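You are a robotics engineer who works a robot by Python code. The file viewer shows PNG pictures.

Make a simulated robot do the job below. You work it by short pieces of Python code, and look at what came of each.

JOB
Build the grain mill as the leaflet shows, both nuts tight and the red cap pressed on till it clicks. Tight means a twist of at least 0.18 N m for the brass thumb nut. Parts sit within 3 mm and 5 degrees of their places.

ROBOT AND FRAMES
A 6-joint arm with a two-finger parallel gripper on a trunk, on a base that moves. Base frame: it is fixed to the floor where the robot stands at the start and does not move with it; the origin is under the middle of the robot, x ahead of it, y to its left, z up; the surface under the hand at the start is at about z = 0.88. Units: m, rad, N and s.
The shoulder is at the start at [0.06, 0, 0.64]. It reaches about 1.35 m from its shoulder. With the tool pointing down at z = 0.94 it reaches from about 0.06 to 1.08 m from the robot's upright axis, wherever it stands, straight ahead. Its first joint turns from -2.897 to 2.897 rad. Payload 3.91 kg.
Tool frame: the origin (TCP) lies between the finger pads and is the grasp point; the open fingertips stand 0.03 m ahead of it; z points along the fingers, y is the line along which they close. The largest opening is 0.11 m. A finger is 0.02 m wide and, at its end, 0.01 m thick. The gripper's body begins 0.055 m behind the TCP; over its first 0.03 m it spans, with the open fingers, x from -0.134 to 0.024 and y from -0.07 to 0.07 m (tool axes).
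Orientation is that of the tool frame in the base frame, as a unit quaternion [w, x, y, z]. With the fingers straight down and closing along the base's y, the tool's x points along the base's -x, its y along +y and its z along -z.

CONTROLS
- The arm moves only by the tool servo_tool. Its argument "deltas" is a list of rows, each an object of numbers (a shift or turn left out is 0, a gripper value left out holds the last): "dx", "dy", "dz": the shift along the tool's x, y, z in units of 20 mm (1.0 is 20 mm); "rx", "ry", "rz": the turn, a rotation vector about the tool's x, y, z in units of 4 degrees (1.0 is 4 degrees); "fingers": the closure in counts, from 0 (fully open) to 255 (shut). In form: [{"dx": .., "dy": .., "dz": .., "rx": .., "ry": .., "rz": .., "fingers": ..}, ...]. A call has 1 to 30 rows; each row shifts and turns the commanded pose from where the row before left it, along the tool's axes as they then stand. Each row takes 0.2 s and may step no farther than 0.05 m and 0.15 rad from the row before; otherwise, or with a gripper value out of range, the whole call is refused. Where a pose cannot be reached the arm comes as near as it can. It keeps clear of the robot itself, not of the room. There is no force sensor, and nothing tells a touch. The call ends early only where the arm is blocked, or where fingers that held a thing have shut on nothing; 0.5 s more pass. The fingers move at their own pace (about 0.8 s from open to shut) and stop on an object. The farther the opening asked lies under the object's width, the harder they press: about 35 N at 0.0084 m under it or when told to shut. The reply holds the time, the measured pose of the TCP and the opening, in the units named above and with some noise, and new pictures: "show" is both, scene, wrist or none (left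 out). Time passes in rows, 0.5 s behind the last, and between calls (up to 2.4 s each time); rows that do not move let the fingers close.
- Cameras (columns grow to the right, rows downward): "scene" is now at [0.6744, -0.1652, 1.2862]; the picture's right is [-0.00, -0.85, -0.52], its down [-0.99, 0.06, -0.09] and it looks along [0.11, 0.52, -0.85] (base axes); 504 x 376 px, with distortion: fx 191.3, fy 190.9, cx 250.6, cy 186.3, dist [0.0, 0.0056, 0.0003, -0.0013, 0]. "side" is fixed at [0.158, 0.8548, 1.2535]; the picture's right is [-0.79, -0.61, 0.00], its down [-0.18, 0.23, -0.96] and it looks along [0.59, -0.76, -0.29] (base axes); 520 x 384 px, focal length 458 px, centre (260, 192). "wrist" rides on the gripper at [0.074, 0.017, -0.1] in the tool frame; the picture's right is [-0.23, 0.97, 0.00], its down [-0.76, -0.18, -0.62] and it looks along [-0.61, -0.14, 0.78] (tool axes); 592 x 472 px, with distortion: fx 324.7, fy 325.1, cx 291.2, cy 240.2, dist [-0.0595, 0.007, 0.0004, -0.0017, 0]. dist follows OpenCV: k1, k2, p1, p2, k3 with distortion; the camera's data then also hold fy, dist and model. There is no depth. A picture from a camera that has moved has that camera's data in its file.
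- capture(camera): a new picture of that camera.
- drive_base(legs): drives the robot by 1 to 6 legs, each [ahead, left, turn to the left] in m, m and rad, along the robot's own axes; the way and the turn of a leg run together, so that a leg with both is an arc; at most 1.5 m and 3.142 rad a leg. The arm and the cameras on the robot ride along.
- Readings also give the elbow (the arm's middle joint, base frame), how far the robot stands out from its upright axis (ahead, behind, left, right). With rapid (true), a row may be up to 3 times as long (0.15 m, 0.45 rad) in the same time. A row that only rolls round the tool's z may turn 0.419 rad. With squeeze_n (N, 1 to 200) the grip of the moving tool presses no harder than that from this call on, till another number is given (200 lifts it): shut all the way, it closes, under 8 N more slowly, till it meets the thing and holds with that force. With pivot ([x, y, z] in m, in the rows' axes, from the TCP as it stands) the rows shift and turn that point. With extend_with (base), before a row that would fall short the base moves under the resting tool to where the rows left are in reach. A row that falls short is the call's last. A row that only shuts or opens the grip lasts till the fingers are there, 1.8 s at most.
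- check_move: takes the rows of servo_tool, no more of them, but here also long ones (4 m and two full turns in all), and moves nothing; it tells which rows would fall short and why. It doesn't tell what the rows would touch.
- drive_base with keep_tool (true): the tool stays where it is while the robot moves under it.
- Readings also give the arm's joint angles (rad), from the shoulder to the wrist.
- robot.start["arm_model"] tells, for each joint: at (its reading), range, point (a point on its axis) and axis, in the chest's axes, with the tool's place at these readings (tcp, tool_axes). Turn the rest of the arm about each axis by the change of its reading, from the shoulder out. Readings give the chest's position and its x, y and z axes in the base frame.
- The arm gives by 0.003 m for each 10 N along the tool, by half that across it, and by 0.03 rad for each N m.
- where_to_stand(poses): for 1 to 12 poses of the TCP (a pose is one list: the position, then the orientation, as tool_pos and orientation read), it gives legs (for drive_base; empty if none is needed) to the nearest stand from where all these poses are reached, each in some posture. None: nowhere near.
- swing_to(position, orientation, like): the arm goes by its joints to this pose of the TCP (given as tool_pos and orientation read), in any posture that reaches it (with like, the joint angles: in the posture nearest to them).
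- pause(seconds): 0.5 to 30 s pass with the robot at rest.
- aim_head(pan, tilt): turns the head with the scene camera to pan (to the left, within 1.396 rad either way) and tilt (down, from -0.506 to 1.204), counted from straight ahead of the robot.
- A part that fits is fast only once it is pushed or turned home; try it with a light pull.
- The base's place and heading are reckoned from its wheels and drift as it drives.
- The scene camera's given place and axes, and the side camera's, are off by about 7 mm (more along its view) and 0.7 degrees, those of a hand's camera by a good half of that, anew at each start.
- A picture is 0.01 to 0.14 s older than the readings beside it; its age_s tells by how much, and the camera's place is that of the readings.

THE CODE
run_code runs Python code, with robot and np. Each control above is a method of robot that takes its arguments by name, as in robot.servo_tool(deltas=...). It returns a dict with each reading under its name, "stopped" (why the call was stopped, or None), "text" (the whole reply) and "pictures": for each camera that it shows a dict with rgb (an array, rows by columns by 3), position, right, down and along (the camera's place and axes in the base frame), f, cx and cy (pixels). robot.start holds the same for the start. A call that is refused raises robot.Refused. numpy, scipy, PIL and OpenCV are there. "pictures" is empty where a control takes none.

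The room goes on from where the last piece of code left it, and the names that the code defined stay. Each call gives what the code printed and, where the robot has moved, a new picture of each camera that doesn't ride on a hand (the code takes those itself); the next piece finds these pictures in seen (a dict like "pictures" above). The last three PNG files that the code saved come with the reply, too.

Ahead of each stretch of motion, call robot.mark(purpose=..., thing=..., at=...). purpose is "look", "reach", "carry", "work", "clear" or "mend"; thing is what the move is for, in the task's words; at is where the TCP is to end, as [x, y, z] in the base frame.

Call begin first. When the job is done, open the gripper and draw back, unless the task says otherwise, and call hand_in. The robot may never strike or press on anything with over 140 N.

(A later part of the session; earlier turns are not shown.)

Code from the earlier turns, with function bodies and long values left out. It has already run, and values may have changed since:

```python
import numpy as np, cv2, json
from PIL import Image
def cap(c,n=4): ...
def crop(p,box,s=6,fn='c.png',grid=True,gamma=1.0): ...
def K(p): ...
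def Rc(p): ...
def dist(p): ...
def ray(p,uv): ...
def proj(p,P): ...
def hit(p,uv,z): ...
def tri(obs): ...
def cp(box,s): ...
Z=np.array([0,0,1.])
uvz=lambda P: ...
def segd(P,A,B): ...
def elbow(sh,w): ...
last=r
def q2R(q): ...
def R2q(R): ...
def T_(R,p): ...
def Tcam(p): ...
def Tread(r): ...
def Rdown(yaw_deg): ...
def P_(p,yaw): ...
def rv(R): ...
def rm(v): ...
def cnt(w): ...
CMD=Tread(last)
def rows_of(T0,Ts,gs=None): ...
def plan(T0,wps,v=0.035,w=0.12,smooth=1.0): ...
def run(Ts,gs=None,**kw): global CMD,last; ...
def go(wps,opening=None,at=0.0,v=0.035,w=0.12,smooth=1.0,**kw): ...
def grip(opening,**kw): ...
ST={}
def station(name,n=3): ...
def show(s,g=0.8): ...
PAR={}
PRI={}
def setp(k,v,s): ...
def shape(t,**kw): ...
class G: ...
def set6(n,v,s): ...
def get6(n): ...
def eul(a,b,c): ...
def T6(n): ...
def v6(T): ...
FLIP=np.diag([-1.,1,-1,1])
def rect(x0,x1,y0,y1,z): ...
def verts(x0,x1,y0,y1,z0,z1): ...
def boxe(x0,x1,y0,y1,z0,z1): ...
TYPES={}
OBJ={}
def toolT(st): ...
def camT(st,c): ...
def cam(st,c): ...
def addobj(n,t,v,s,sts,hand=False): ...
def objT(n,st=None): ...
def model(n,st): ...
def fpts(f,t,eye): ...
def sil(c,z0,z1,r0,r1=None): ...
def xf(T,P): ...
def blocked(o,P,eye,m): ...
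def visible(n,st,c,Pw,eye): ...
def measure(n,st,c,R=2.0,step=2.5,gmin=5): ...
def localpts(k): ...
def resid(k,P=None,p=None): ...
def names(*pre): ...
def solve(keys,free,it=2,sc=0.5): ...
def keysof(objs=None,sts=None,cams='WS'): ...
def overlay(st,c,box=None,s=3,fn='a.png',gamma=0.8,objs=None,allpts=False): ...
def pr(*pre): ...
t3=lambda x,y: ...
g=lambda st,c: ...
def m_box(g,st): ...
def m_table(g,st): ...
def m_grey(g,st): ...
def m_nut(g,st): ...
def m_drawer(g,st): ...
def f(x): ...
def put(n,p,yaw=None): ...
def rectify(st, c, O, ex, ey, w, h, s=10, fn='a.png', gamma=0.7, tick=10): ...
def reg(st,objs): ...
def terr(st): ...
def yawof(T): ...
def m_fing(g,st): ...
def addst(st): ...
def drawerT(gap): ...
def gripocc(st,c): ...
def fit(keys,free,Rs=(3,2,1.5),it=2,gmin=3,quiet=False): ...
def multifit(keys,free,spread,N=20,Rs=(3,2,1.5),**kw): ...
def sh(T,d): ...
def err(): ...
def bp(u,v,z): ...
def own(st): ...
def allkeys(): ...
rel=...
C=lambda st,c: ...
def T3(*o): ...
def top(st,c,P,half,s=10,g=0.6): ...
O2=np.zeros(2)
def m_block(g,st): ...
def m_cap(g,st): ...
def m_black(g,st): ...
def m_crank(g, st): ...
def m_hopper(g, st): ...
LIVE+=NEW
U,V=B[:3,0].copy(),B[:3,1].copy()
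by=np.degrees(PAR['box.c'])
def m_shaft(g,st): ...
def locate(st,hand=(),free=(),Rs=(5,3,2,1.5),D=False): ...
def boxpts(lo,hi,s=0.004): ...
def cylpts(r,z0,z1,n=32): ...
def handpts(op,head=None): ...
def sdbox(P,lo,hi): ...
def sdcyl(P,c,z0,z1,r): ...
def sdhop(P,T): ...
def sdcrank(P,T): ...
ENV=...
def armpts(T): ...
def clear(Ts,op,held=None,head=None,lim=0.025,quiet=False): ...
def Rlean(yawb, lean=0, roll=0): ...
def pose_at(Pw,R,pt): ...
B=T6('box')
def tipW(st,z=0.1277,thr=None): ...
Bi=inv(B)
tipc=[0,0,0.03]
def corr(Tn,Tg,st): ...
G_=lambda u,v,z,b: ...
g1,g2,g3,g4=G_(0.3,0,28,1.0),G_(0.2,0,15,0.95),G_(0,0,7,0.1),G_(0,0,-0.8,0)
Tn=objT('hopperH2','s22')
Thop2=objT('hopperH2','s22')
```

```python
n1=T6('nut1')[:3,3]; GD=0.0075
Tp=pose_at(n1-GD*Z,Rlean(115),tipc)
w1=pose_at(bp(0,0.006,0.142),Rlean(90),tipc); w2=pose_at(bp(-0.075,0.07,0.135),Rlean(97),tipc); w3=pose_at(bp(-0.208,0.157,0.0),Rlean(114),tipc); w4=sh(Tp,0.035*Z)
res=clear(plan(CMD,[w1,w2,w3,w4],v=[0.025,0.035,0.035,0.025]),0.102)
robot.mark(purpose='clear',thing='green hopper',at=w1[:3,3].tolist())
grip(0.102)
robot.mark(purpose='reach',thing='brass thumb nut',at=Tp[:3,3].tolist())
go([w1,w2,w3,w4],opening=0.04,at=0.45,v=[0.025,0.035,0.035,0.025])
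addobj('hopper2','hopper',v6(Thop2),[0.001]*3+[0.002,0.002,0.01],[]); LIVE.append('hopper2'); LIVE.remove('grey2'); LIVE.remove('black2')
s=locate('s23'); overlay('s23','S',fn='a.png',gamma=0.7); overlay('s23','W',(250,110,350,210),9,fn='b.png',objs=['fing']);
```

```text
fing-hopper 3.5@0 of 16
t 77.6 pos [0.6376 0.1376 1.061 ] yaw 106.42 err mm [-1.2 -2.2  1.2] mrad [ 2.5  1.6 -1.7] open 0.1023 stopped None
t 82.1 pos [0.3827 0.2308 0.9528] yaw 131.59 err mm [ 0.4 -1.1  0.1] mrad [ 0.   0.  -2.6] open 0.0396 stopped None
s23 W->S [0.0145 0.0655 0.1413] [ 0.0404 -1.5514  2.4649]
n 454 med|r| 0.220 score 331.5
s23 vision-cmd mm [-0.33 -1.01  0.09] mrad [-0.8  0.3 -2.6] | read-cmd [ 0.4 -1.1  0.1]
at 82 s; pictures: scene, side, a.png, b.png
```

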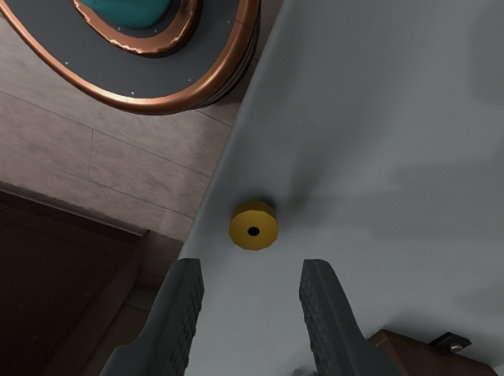

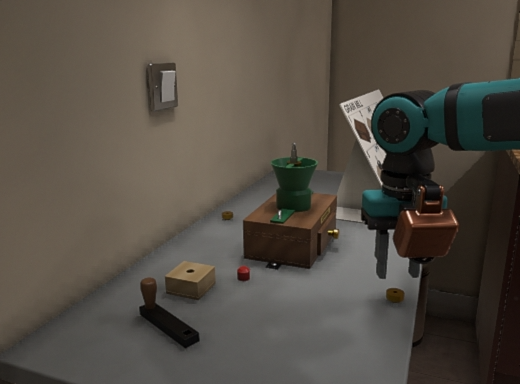

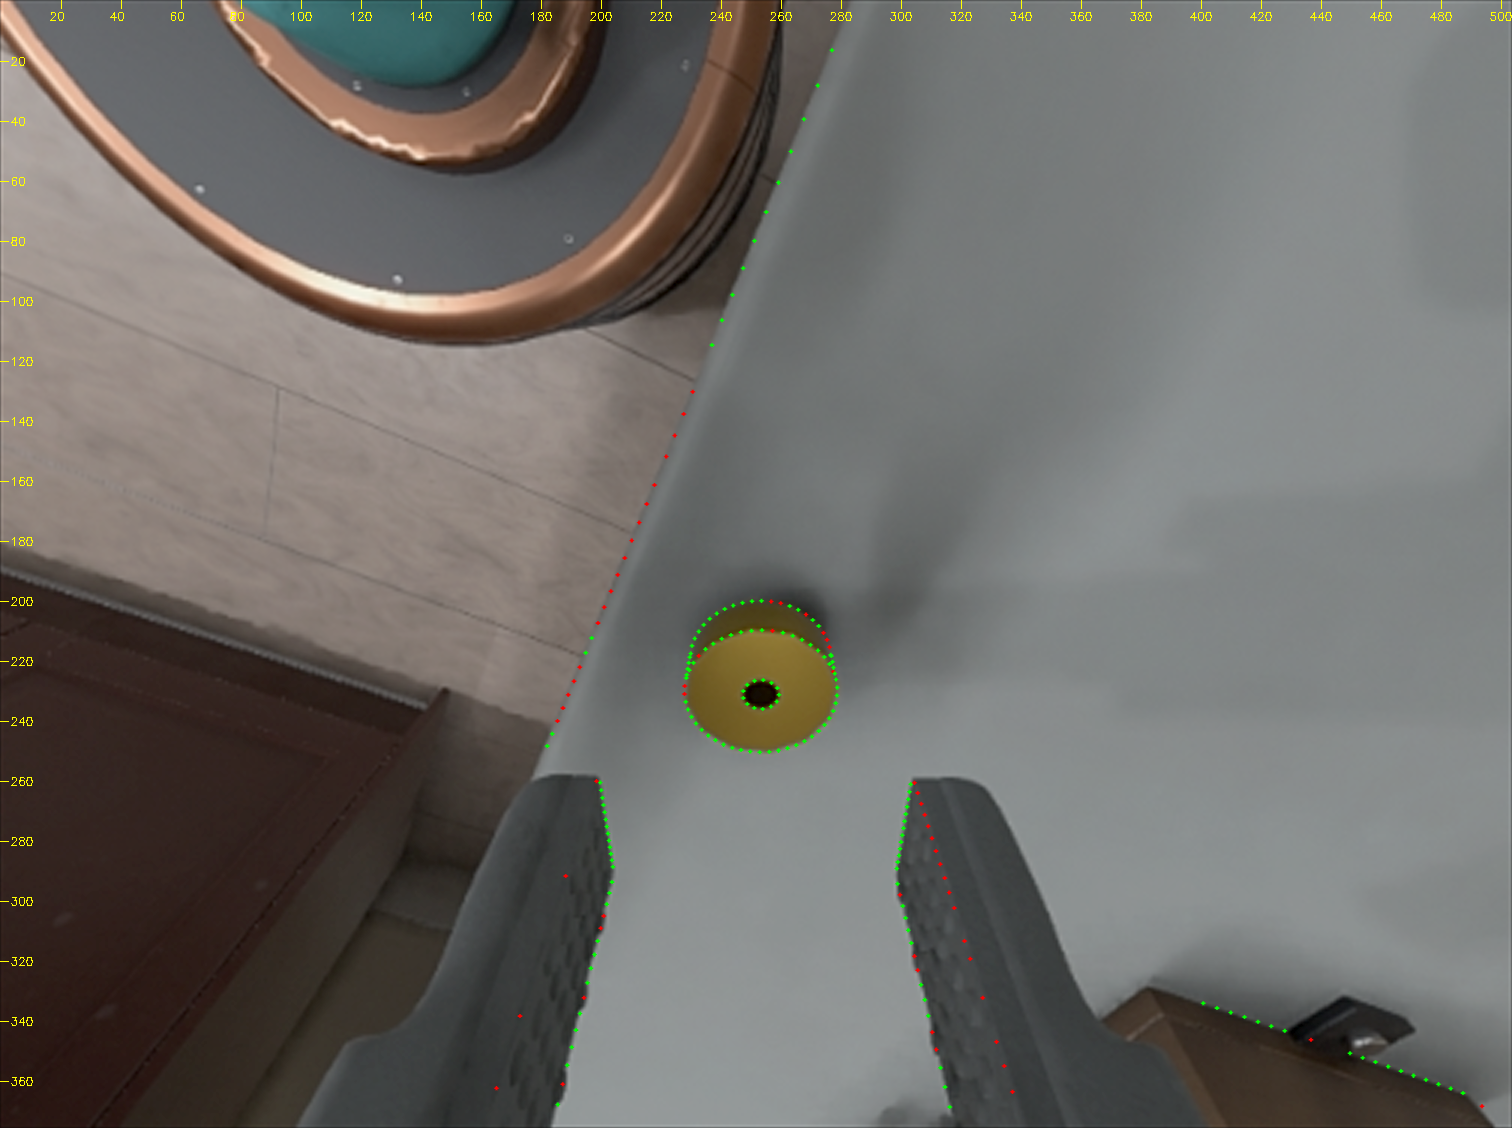

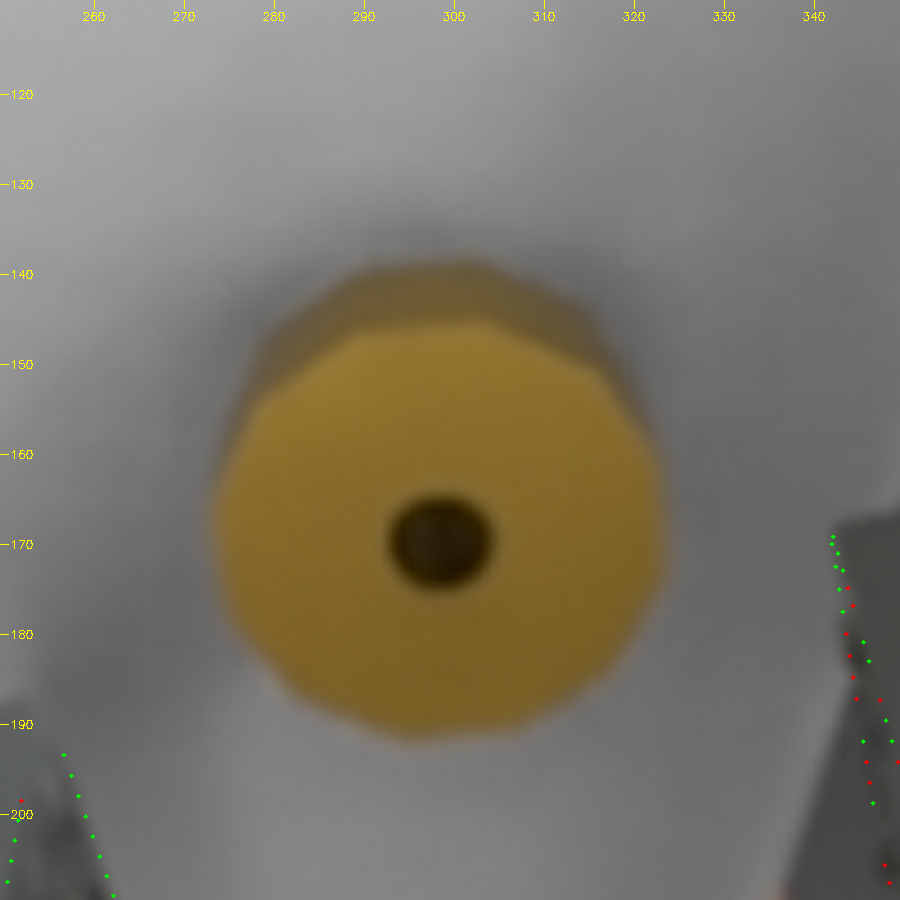

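```python
def m_nut12(g,st):
    an=np.radians(15+30*np.arange(13)); P=np.c_[g.R*np.cos(an),g.R*np.sin(an)]
    return [('L',(*P[i],z),(*P[i+1],z)) for z in (0,-g.h) for i in range(12)]+[('C',(0,0,0),g.rc)],[('Y',O2,-g.h,0,g.R*0.966)]
shape('nut12',R=(14.05,0.2),h=(10,0.2),rc=(3.3,0.3)); TYPES['nut12']=m_nut12
def fitnut(n,sts,cams='WS',extra=()):
    best=None; P0={k:PAR[k] for k in names(n)}
    for a0 in (0,7.5,15,22.5):
        PAR.update(P0); setp(n+'.c',P0[n+'.c']+np.radians(a0 if a0<16 else a0-30),0.3); sc=fit(keysof([n],sts,cams),names(n),Rs=(3,1.5,1.0),quiet=True,it=3)
        if best is None or sc>best[0]: best=(sc,{k:PAR[k] for k in names(n)})
    PAR.update(best[1]); fit(keysof([n],sts,cams),names(n,*extra),Rs=(1.0,1.0),it=3)
OBJ['nut1']['sts'].discard('s23'); addobj('nut1p','nut12',get6('nut1'),[0.001]*3+[0,0,0.3],['s23']); fitnut('nut1p',['s23'],extra=['nut12:']); pr('nut1p','nut12:')
N=T6('nut1p'); off=toolT('s23')[:3,3]-ST['s23']['cmd'][:3,3]; ny=np.degrees(PAR['nut1p.c'])-by; yw=115+((ny-115+15)%30-15); print(yw)
Tp=sh(pose_at(N[:3,3]-GD*Z,Rlean(yw+0.15),tipc),-off)
go([sh(Tp,0.015*Z),Tp],v=0.016); r=grip(0.0,squeeze_n=18)
if 0.024<r['opening']<0.029:
    Hn=T_(np.diag([-1.,1,-1]),[0,0,0.03-GD]); del ENV['nut1']; LIVE.remove('nut1')
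    Tq=sh(pose_at(bp(0,0.085,0.02+0.005+0.015-GD),Rlean(143),tipc),[0.0007,0.0008,-0.0005])
    wp=[sh(CMD,0.035*Z),pose_at(bp(-0.12,0.135,0.045),Rlean(128),tipc),sh(Tq,0.015*Z-0.015*U+0.007*V),Tq]
    res=clear(plan(CMD,wp)[1:],0.027,xf(Hn,cylpts(0.014,-0.015,0)))
    robot.mark(purpose='carry',thing='brass thumb nut',at=(Tq[:3,3]-0.01*Z).tolist())
    go(wp,v=[0.025,0.035,0.035,0.015]); print(last['text'])
    addobj('nutH','nut12',v6(FLIP@Hn),[0.001,0.0005,0.001,0.003,0.02,0.01],[],hand=True)
    s=locate('s24',['nutH'],['nutH','hopper2'],D=True); pr('nutH'); rel(objT('nutH','s24')); rel(T6('hopper2'))
    overlay('s24','S',fn='a.png',gamma=0.7); overlay('s24','W',fn='b.png'); overlay('s24','D',(240,150,320,235),10,fn='c.png',objs=['fing'],gamma=0.6)
```

```text
n 187 med|r| 0.123 score 162.3
nut1p x=382.37(0.03) y=231.85(0.03) z=895.25(0.06) a=0.00(0.00) b=0.00(0.00) c=3.84(0.99)
nut12: R=14.02(0.03) h=10.08(0.14) rc=3.32(0.06)
107.10591317447151
t 83.4 pos [0.3828 0.2314 0.9191] yaw 123.69 err mm [ 0.1 -1.5  1.4] mrad [ 0.1  4.5 -5.2] open 0.0396 stopped None
t 84.6 pos [0.3827 0.2316 0.9189] yaw 123.69 err mm [-0.  -1.3  1.2] mrad [ 2.7  0.8 -5.2] open 0.0254 stopped None
held-studs 10.5@8; fing-hopper 10.7@9; fing-studs 15.3@9; held-hopper 20.5@9; body-shaft 23.7@9; held-box 24.5@9 of 10
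t 87.5 pos [0.6128 0.22   1.0204] yaw 159.49 err mm [-0.9 -0.5  0.7] mrad [-3.9  0.7 -4.3] open 0.0254 stopped None
clock: 87.5
tool_pos: [0.6128, 0.22, 1.0204]
orientation: [0.002, 0.984, -0.178, 0.0]
opening: 0.0254
joint angles: [0.108, -0.021, 0.0, 1.688, -0.005, 1.471, -2.89]
elbow: [0.0614, 0.277, 1.2375]
joints allow a turn about the tool's z of: [5.76, 0.0]
robot x, y, heading: [-0.0307, 0.2832, 0.001]
stands out: [0.732, 0.305, 0.305, 0.305]
chest position: [0.0319, 0.2834, 0.6395]
chest axes: [[1.0, 0.0006, -0.003], [-0.0006, 1.0, 0.0002], [0.003, -0.0002, 1.0]]
head pan, tilt: [0.0, 0.45]
s24 W->S [0.0139 0.0639 0.1403] [ 0.0375 -1.5528  2.4643]
n 1241 med|r| 0.209 score 831.3
s24 vision-cmd mm [-1.67 -1.71  1.1 ] mrad [-5.2 -1.8 -4.1] | read-cmd [-0.9 -0.5  0.7]
nutH x=-0.10(0.06) y=-0.11(0.06) z=-23.18(0.10) a=0.02(0.16) b=-0.11(0.25) c=-0.36(0.52)
rel mm [-1.03 84.31 39.91] deg [  0.27   0.09 142.4 ]
rel mm [-0.23  0.22  0.61] deg [ 0.12  0.01 -0.43]
at 87 s; pictures: scene, side, a.png, b.png, c.png
```

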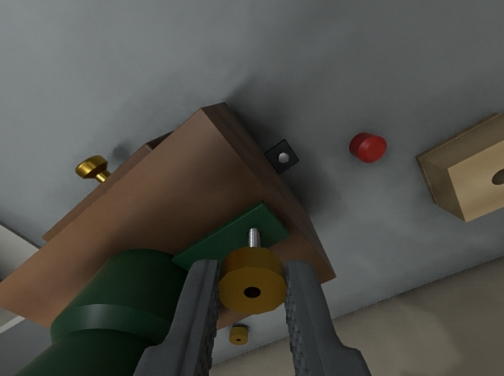

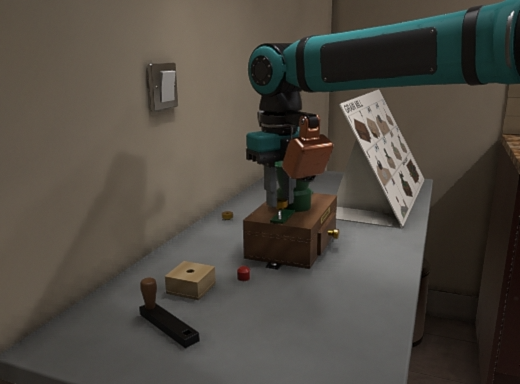

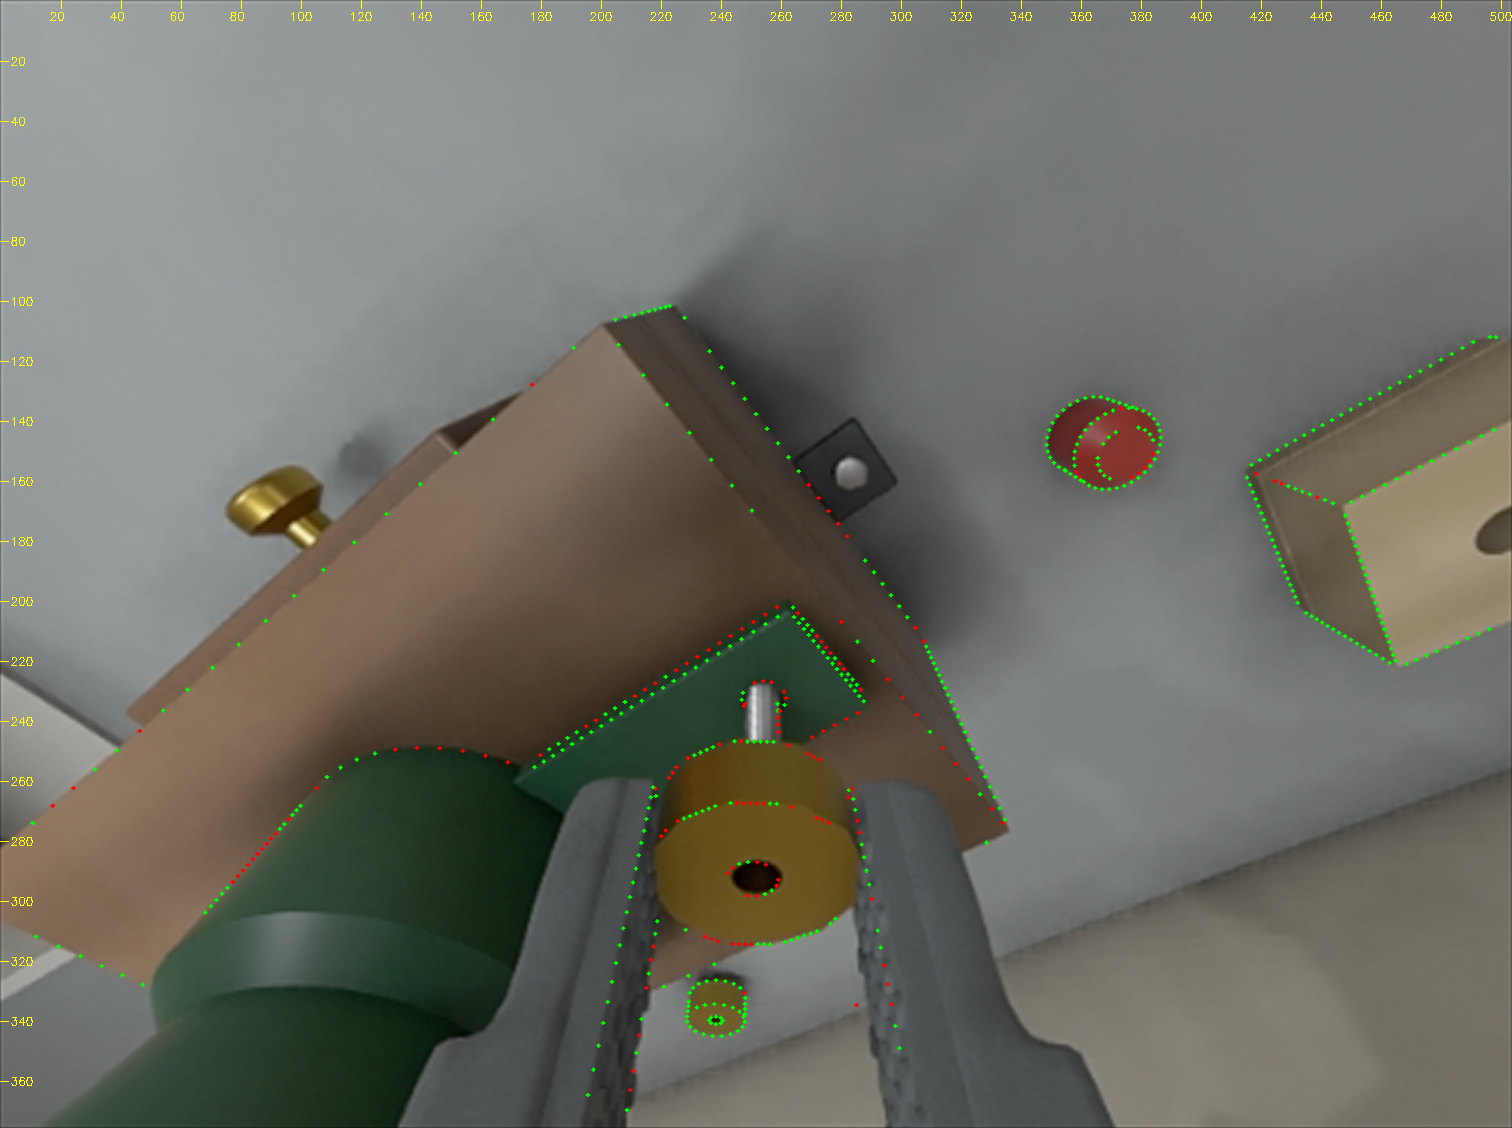

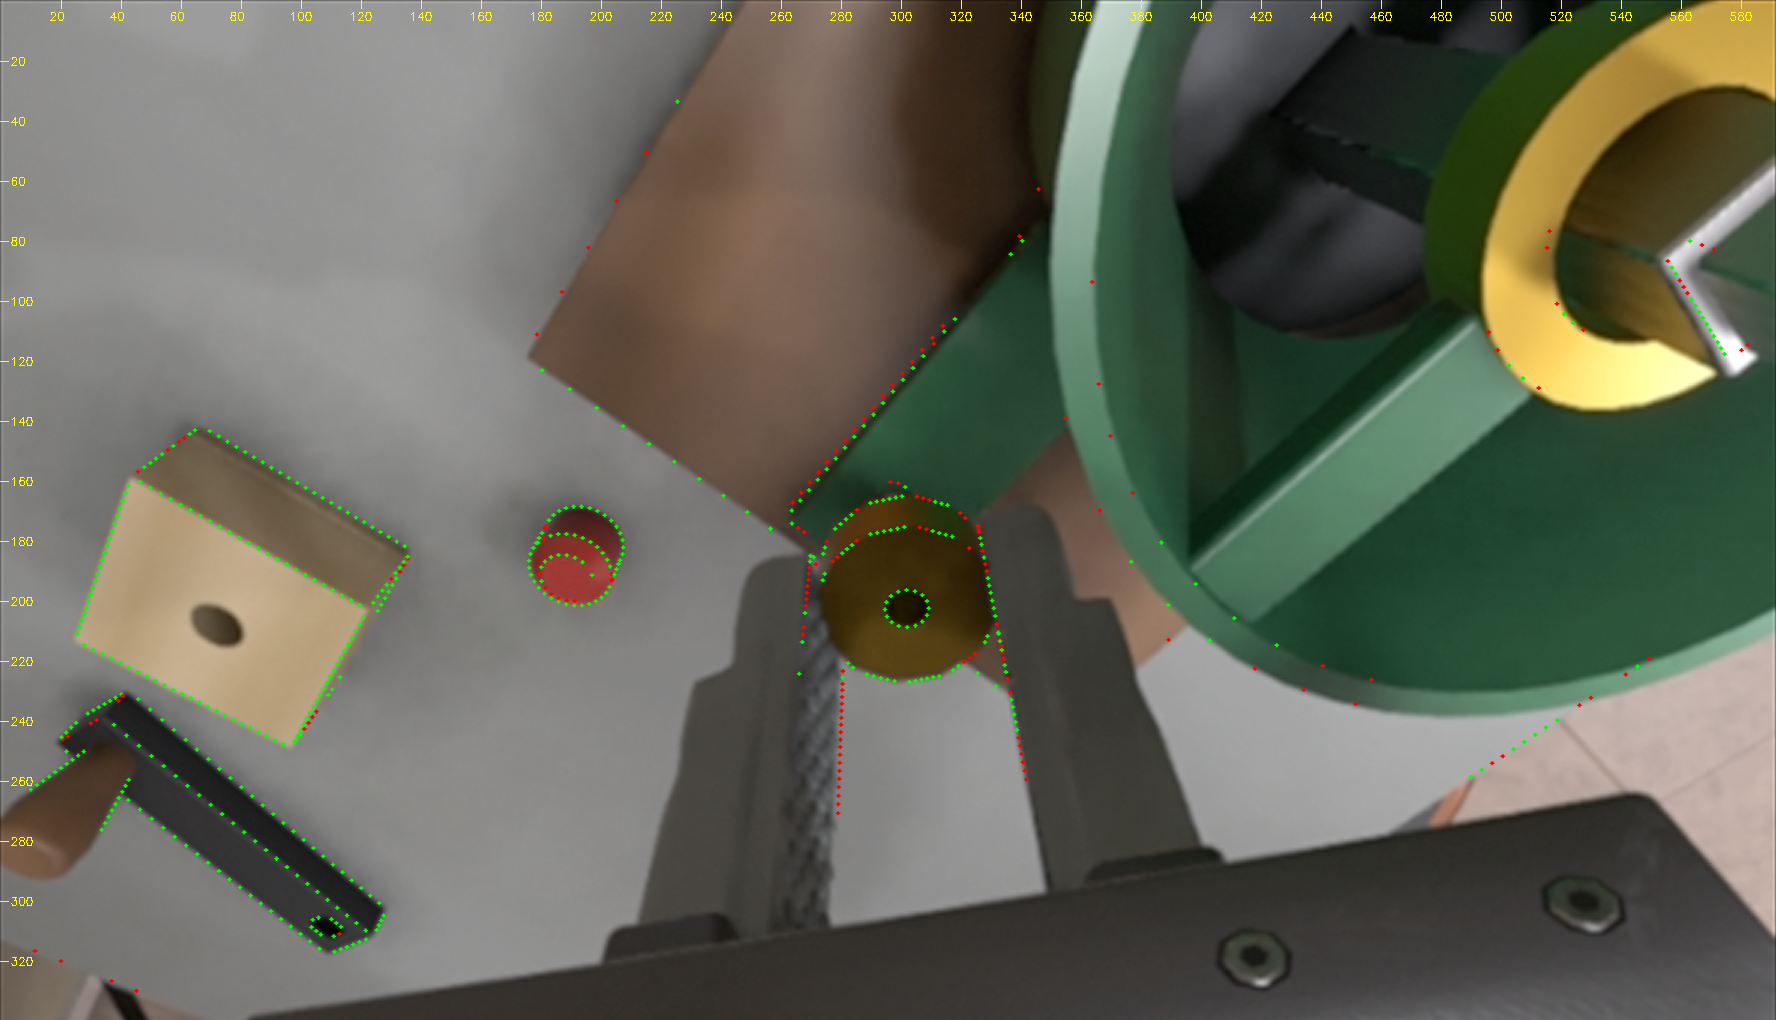

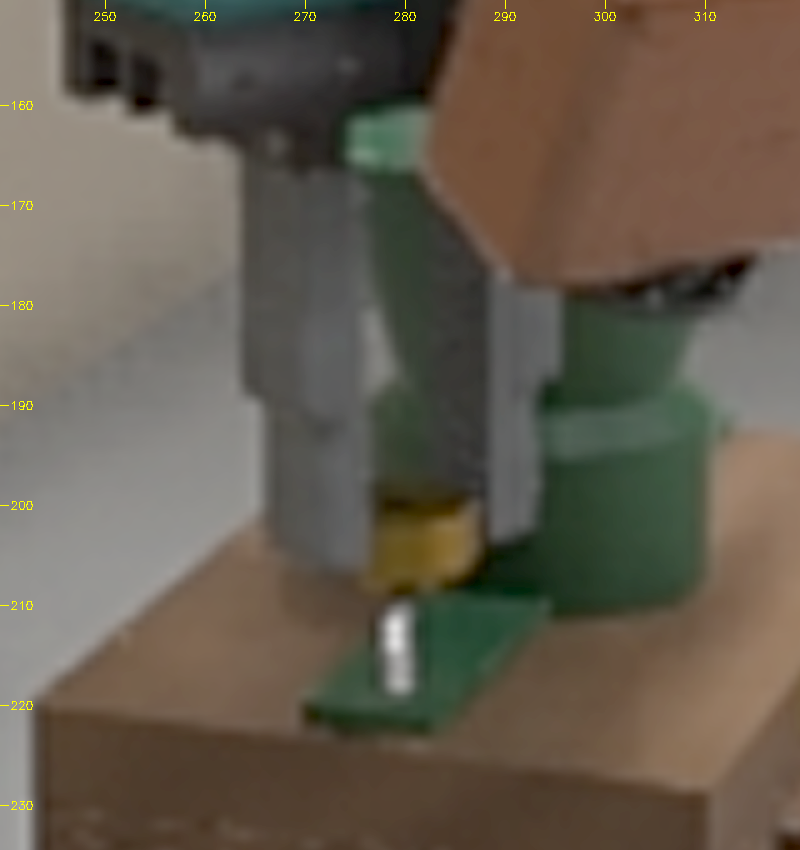

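```python
SIGT=[0.001]*3+[0.002]*3
for k in 'xyz': PRI['t_s24.'+k]=(0,0.001)
set6('hopper2',v6(Thop2),[0.0003]*3+[0.001,0.001,0.004]); set6('shaft2',v6(B@T_(np.eye(3),[0.0003,0.0001,0.1023])),[0.0005,0.0005,0.0003,0.003,0.003,0.03])
OBJ['shaft2']['sts']={'s23','s24'}
def spr(st,s=0.0008): return {'t_%s.%s'%(st,k):s for k in 'xyz'}|{'h_%s.%s'%(st,k):s/2 for k in 'xyz'}
multifit(keysof(sts=['s24'])+[('nutH','s24','D')],own('s24')+names('nutH','hopper2','shaft2'),spr('s24'),N=14,Rs=(6,4,2.5,1.5),gmin=4)
terr('s24'); pr('nutH','t_s24','h_s24'); rel(objT('nutH','s24')); rel(T6('hopper2')); rel(T6('shaft2'))
overlay('s24','S',(150,160,350,340),6,fn='a.png',gamma=0.7); overlay('s24','W',fn='b.png');
```

```text
scores [953.3 946.4 943.8 942.7 934.8 932.7 931.9 926.9]
n 1320 med|r| 0.144 score 959.3
s24 vision-cmd mm [-1.15 -1.34  0.74] mrad [-5.1  0.8 -2.9] | read-cmd [-0.9 -0.5  0.7]
nutH x=0.00(0.06) y=-0.10(0.05) z=-23.31(0.09) a=0.02(0.16) b=0.31(0.23) c=-0.62(0.52)
t_s24 x=1.74(0.08) y=-1.28(0.06) z=0.76(0.10) a=0.02(0.02) b=0.02(0.03) c=-0.02(0.02)
h_s24 x=-0.38(0.08) y=-1.09(0.11) z=-0.48(0.07) a=0.02(0.03) b=-0.03(0.02) c=0.04(0.02)
rel mm [-0.58 84.58 39.43] deg [  0.31   0.37 142.21]
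rel mm [-0.22  0.28  0.42] deg [ 0.05  0.07 -0.34]
rel mm [  0.51  -0.15 102.35] deg [0.01 0.01 0.07]
at 87 s; pictures: a.png, b.png
```

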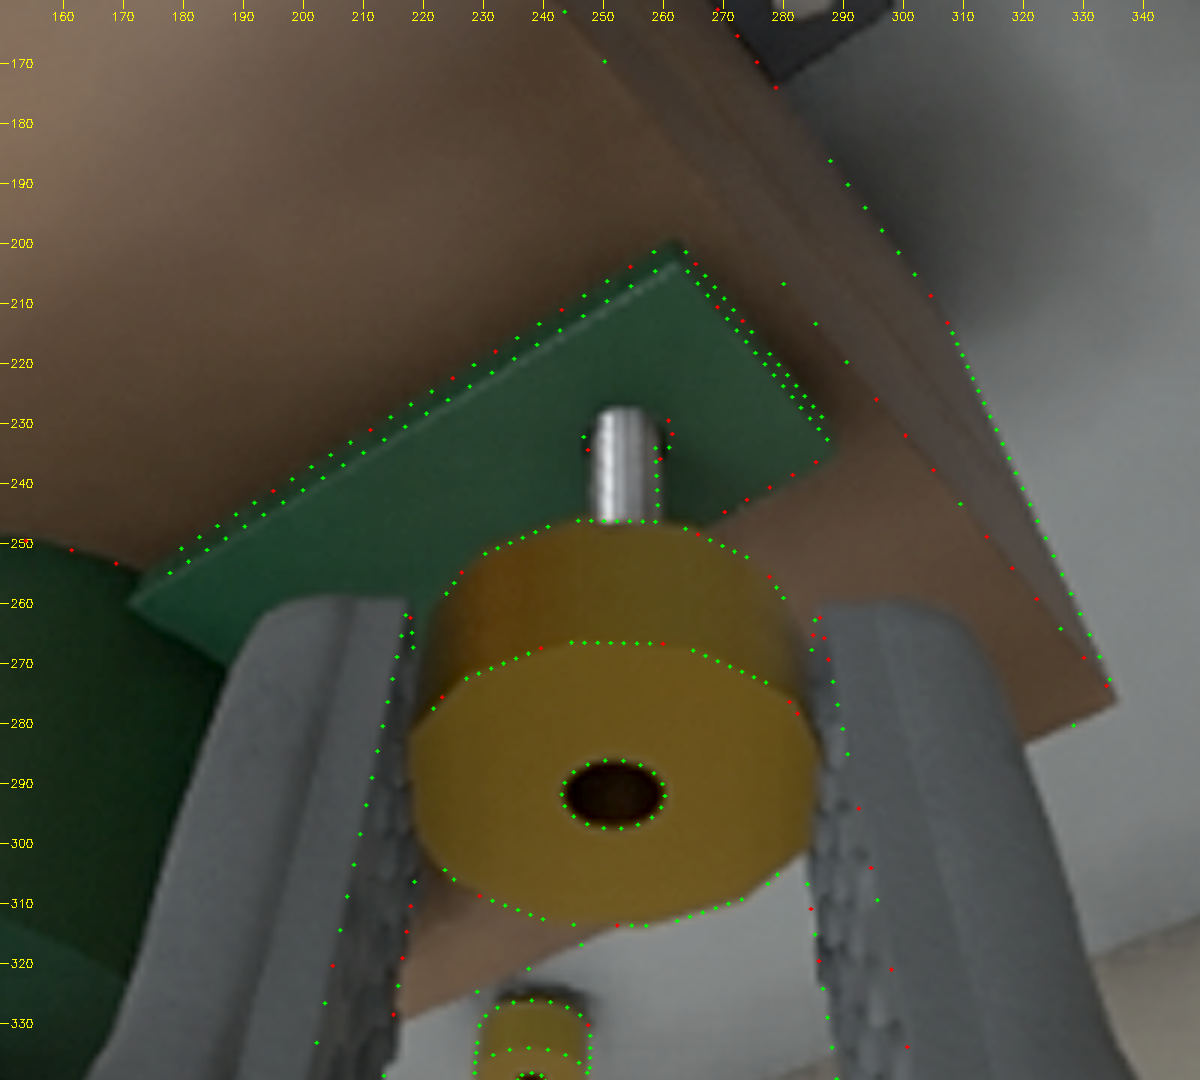

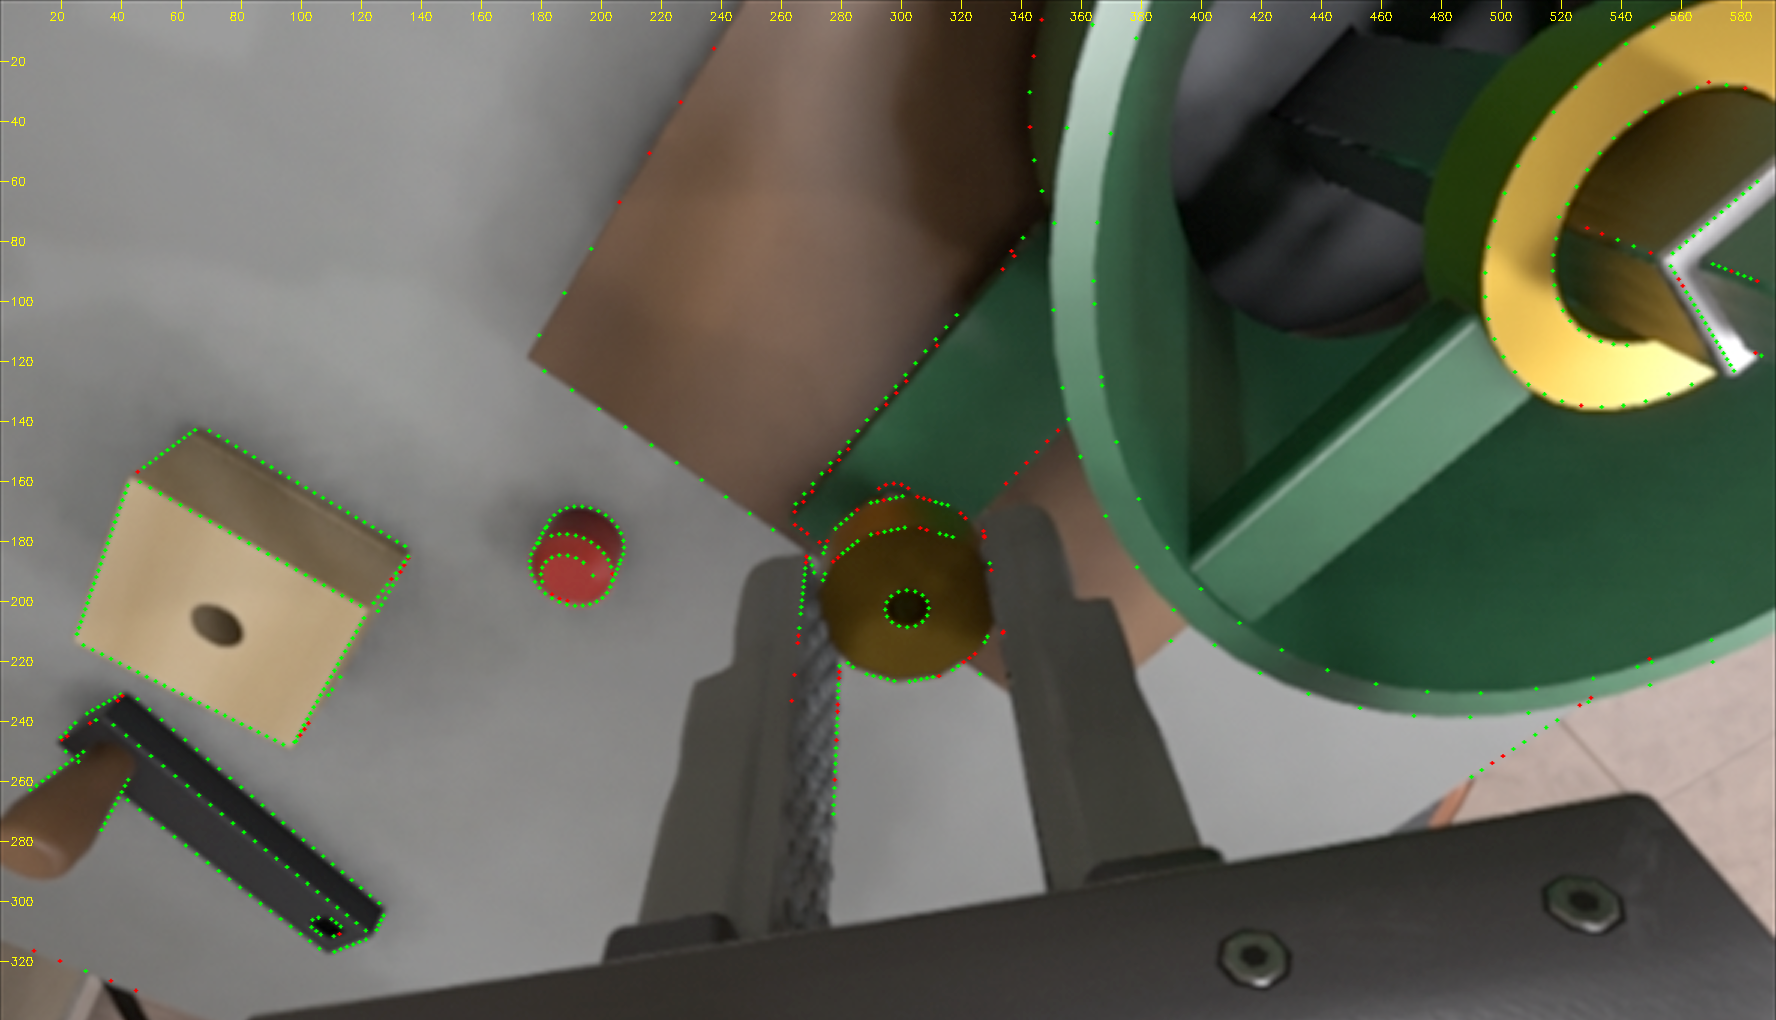

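```python
LASTST='s24'
def loc(st,hand=(),free=(),N=5,D=False):
    global LASTST
    s=station(st); reg(st,LIVE+list(hand))
    multifit(keysof(sts=[st])+([(h,st,'D') for h in hand] if D else []),own(st)+names(*free),spr(st),N=N,Rs=(6,4,2.5,1.5),gmin=4); terr(st); LASTST=st; return s
T0=sh(CMD,0.0006*U+0.0004*V)
go([sh(T0,-0.002*Z),sh(T0,-0.008*Z)],v=0.003,smooth=0.3)
s=loc('s25',['nutH'],['nutH'],N=8); pr('nutH'); rel(objT('nutH','s25'))
def nutview(st,c0=(280,205)):
    Image.fromarray(np.hstack([overlay(st,'S',(195,215,310,330),5,None,0.7),overlay(st,'W',(245,140,360,255),5,None,0.6),crop(ST[st]['D'],(c0[0]-28,c0[1]-28,c0[0]+29,c0[1]+30),10,None,gamma=0.6)[:575]])).save('a.png')
nutview('s25')
```

```text
t 88.7 pos [0.6126 0.2194 1.0114] yaw 159.38 err mm [-1.5 -1.7 -0.3] mrad [-3.9  0.7 -6.2] open 0.0254 stopped None
s25 W->S [0.0148 0.0644 0.1406] [ 0.0386 -1.5545  2.4649]
scores [903.2 903.1 903.1 902.7 902.6 897.5 895.2 706. ]
n 1244 med|r| 0.156 score 902.3
s25 vision-cmd mm [-0.77 -1.58  0.62] mrad [-5.   1.7 -3.3] | read-cmd [-1.5 -1.7 -0.3]
nutH x=-0.02(0.05) y=-0.11(0.05) z=-23.27(0.08) a=0.00(0.16) b=0.22(0.21) c=-0.72(0.52)
rel mm [ 0.31 84.65 31.35] deg [  0.31   0.23 142.09]
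at 89 s; pictures: scene, side, a.png
```

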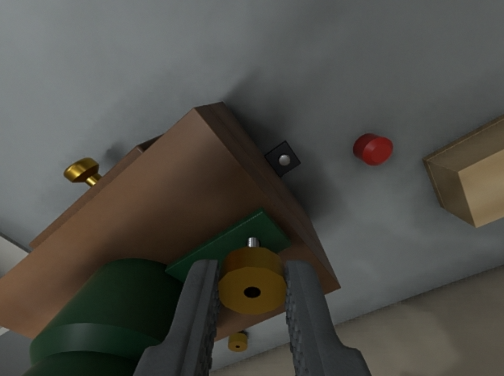

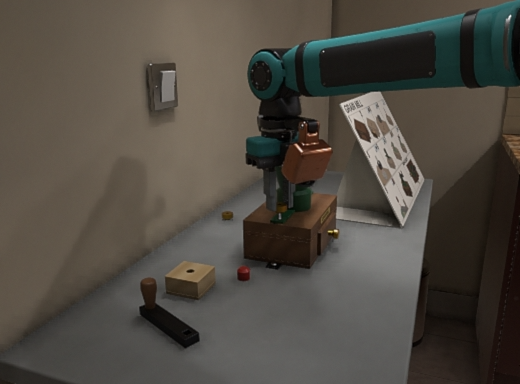

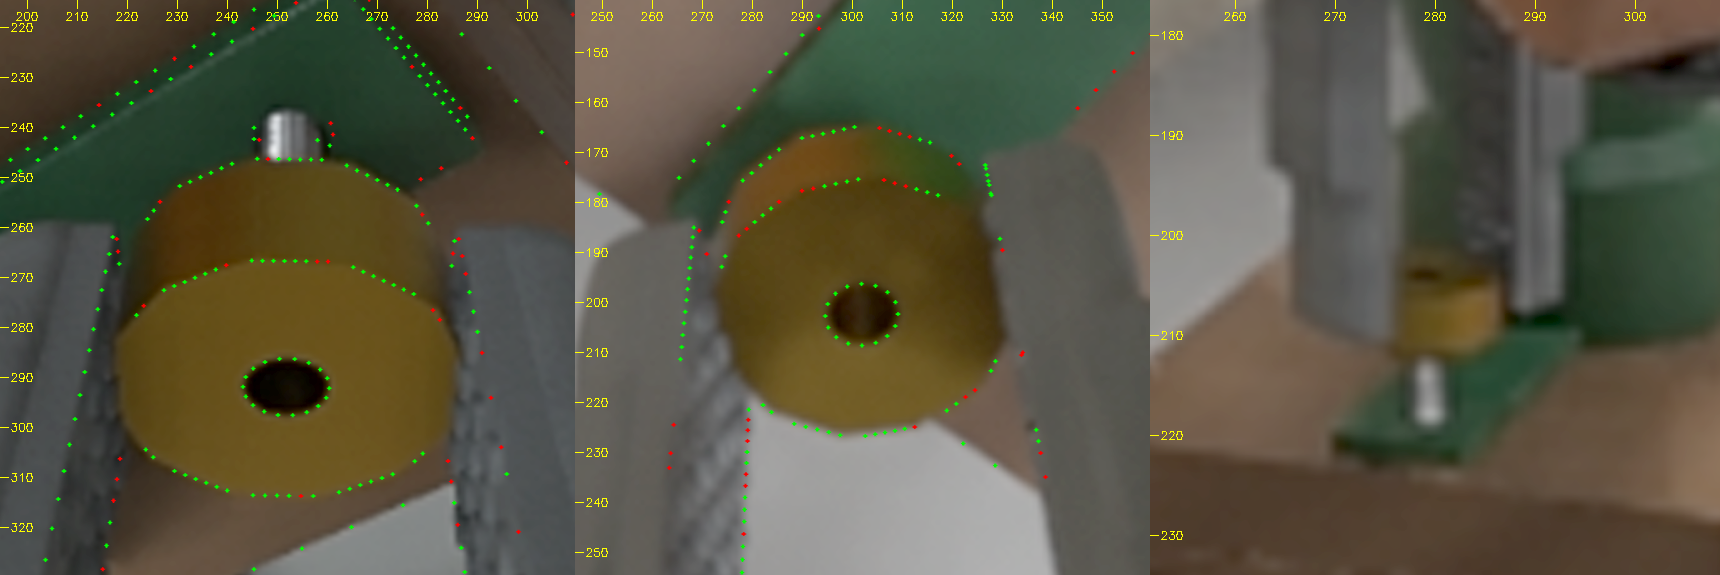

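```python
def zerr(st): return (toolT(st)[2,3]-ST[st]['cmd'][2,3])*1000
go(sh(CMD,-0.006*Z+0.0002*V),v=0.003,smooth=0.2)
s=loc('s26',['nutH'],['nutH'],N=8); pr('nutH'); rel(objT('nutH','s26')); nutview('s26')
```

```text
t 89.7 pos [0.6124 0.221  1.0071] yaw 159.49 err mm [-1.7 -0.3  1.4] mrad [-3.9  0.7 -4.3] open 0.0254 stopped None
s26 W->S [0.015  0.0662 0.1413] [ 0.0381 -1.5511  2.4647]
scores [870.  869.9 869.6 869.2 866.9 836.8 746.  643.4]
n 1192 med|r| 0.171 score 871.4
s26 vision-cmd mm [-0.7  -1.41  0.97] mrad [-5.1  1.4 -3.2] | read-cmd [-1.7 -0.3  1.4]
nutH x=0.04(0.05) y=-0.12(0.05) z=-23.28(0.07) a=-0.01(0.16) b=-0.17(0.20) c=-0.78(0.51)
rel mm [ 0.4  85.02 25.69] deg [  0.3   -0.14 142.04]
at 90 s; pictures: scene, side, a.png
```

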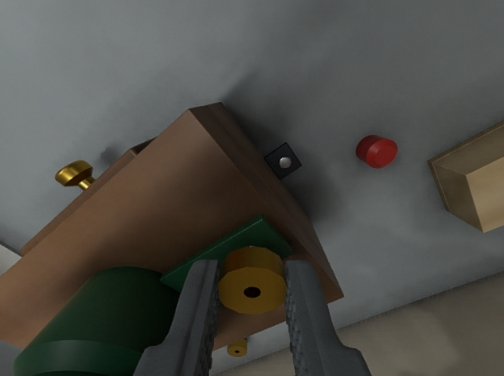

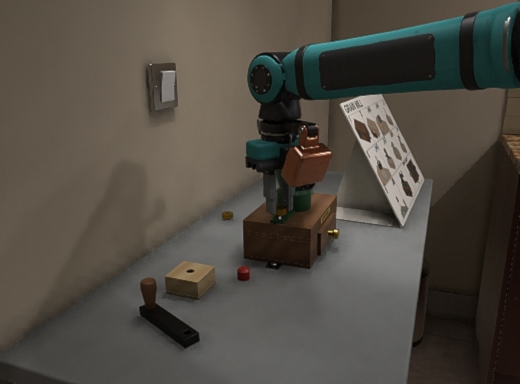

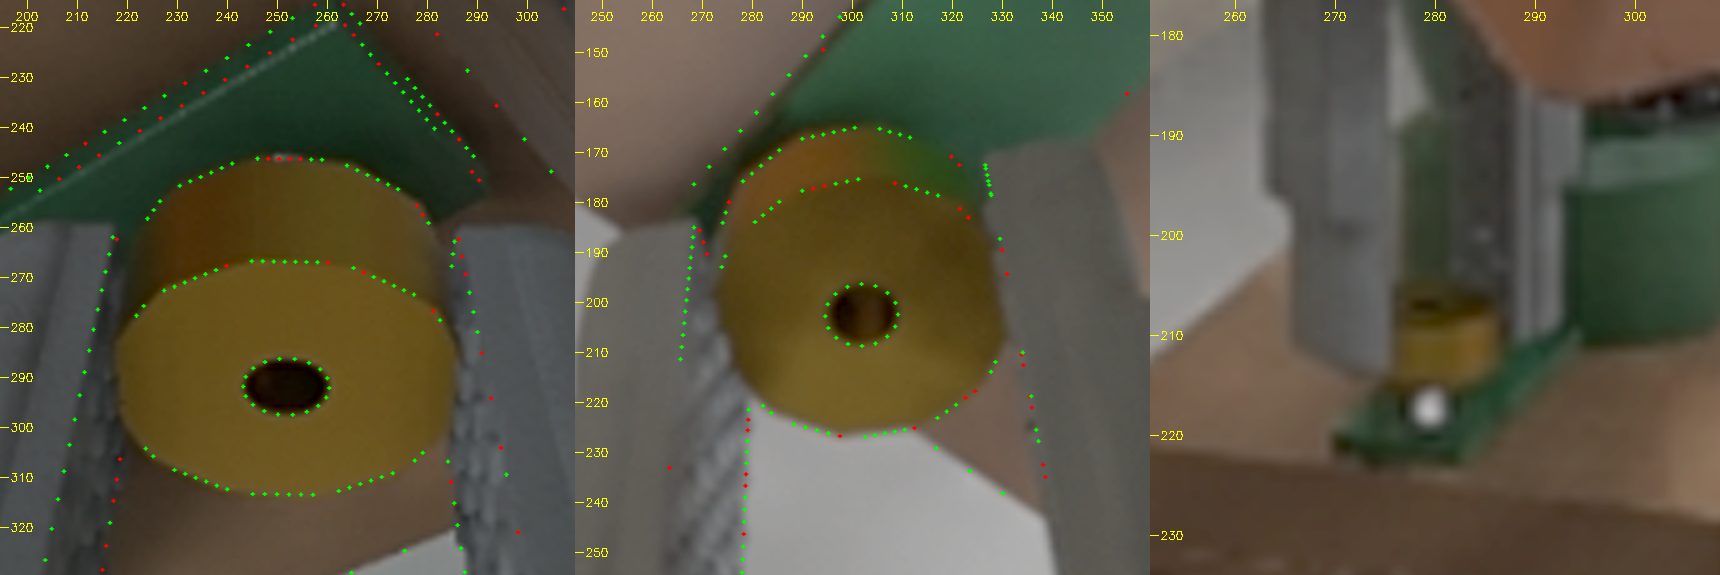

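```python
go(sh(CMD,-0.005*Z-0.0002*U),v=0.003,smooth=0.15)
s=loc('s27',['nutH'],['nutH'],N=8); pr('nutH'); rel(objT('nutH','s27')); nutview('s27')
```

```text
t 90.2 pos [0.6139 0.2182 1.0052] yaw 159.49 err mm [ 0.  -3.   4.5] mrad [-3.9  0.7 -4.3] open 0.0254 stopped None
s27 W->S [0.0155 0.0655 0.1402] [ 0.037  -1.5527  2.4664]
scores [860.  860.  859.9 859.9 859.9 859.8 859.8 859.2]
n 1186 med|r| 0.166 score 860.5
s27 vision-cmd mm [-0.86 -1.4   4.71] mrad [-4.6  0.8 -3.1] | read-cmd [ 0.  -3.   4.5]
nutH x=0.14(0.05) y=-0.13(0.05) z=-23.42(0.07) a=-0.02(0.16) b=0.02(0.22) c=-0.86(0.52)
rel mm [-0.01 85.16 24.28] deg [  0.24   0.07 141.96]
at 90 s; pictures: scene, side, a.png
```

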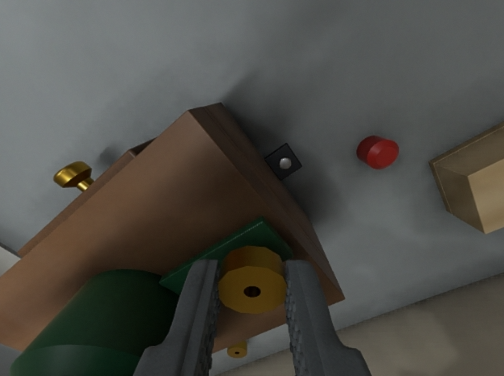

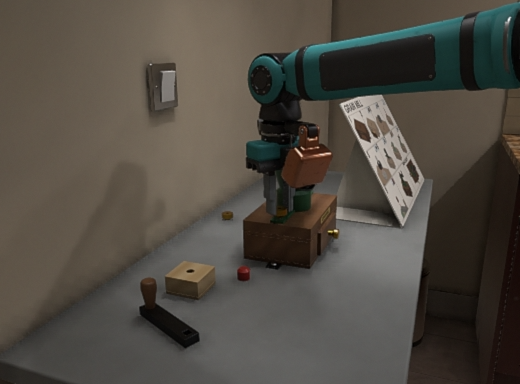

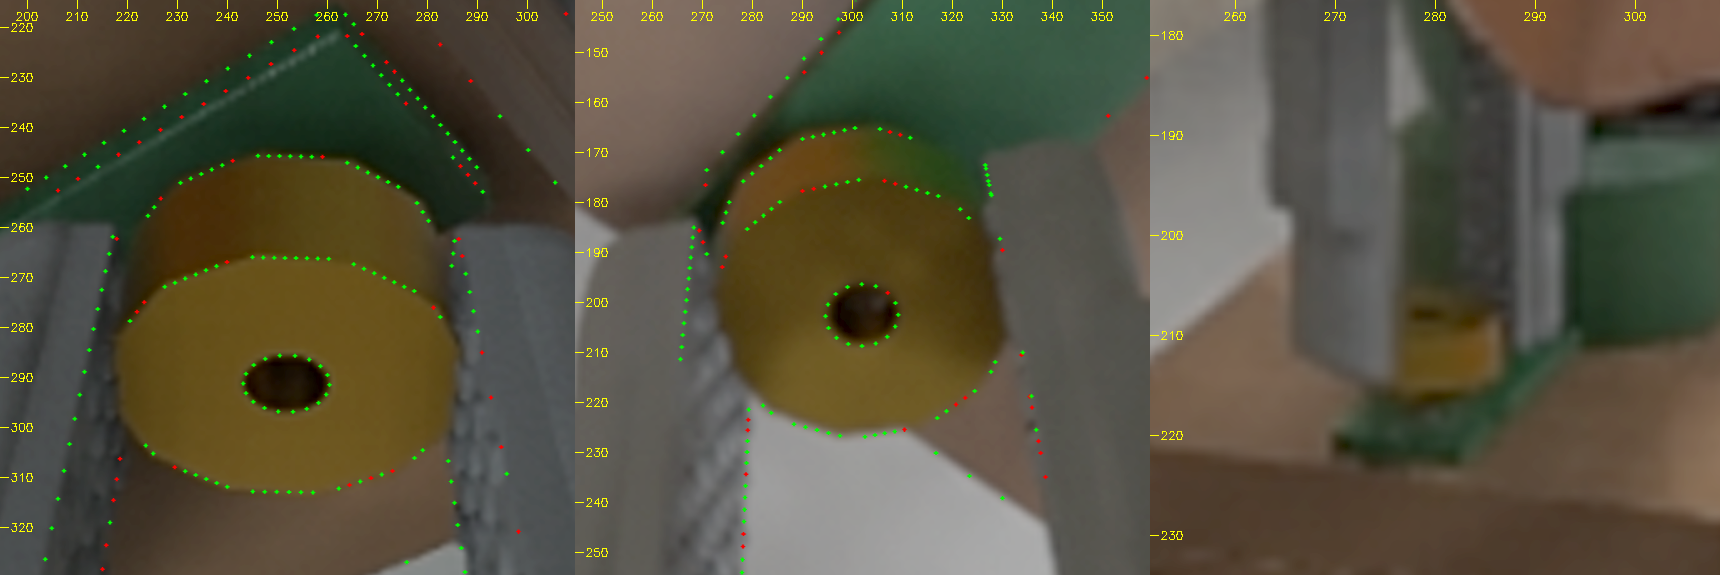

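```python
def rollT(T,deg): return T@T_(rm([0,0,np.radians(deg)]),[0,0,0])
def roll(deg,step=18,**kw):
    n=max(1,int(np.ceil(abs(deg)/step+1))); w=np.ones(n); 
    if n>2: w[[0,-1]]=0.5
    return run([rollT(CMD,a_) for a_ in deg*np.cumsum(w)/w.sum()],**kw)
robot.mark(purpose='work',thing='brass thumb nut',at=bp(0,0.085,0.042).tolist())
roll(150,15)
addobj('nutH2','nut12',get6('nutH'),[0.001,0.0005,0.001,0.003,0.02,0.3],[],hand=True)
s=loc('s28',N=8); OBJ['nutH2']['sts'].add('s28'); fitnut('nutH2',['s28']); pr('nutH2'); rel(objT('nutH2','s28')); nutview('s28')
overlay('s28','S',fn='b.png',gamma=0.7); overlay('s28','W',fn='c.png');
```

```text
t 92.9 pos [0.614  0.218  1.0047] yaw 9.76 err mm [ 0.1 -3.2  4. ] mrad [2.  0.2 0.3] open 0.0254 stopped None
s28 W->S [0.0149 0.0658 0.1401] [ 0.0363 -1.5545  2.4639]
scores [676.3 675.  668.6 662.  661.9 661.6 659.4 607.9]
n 955 med|r| 0.156 score 683.1
s28 vision-cmd mm [-1.03 -1.56  4.24] mrad [ 1.9 -0.4  0.8] | read-cmd [ 0.1 -3.2  4. ]
n 163 med|r| 0.101 score 132.2
nutH2 x=0.18(0.03) y=0.04(0.04) z=-23.37(0.03) a=-0.03(0.15) b=-0.28(0.15) c=-6.35(0.89)
rel mm [ 0.07 85.03 23.87] deg [  0.08  -0.31 -13.3 ]
at 93 s; pictures: scene, side, a.png, b.png, c.png
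```

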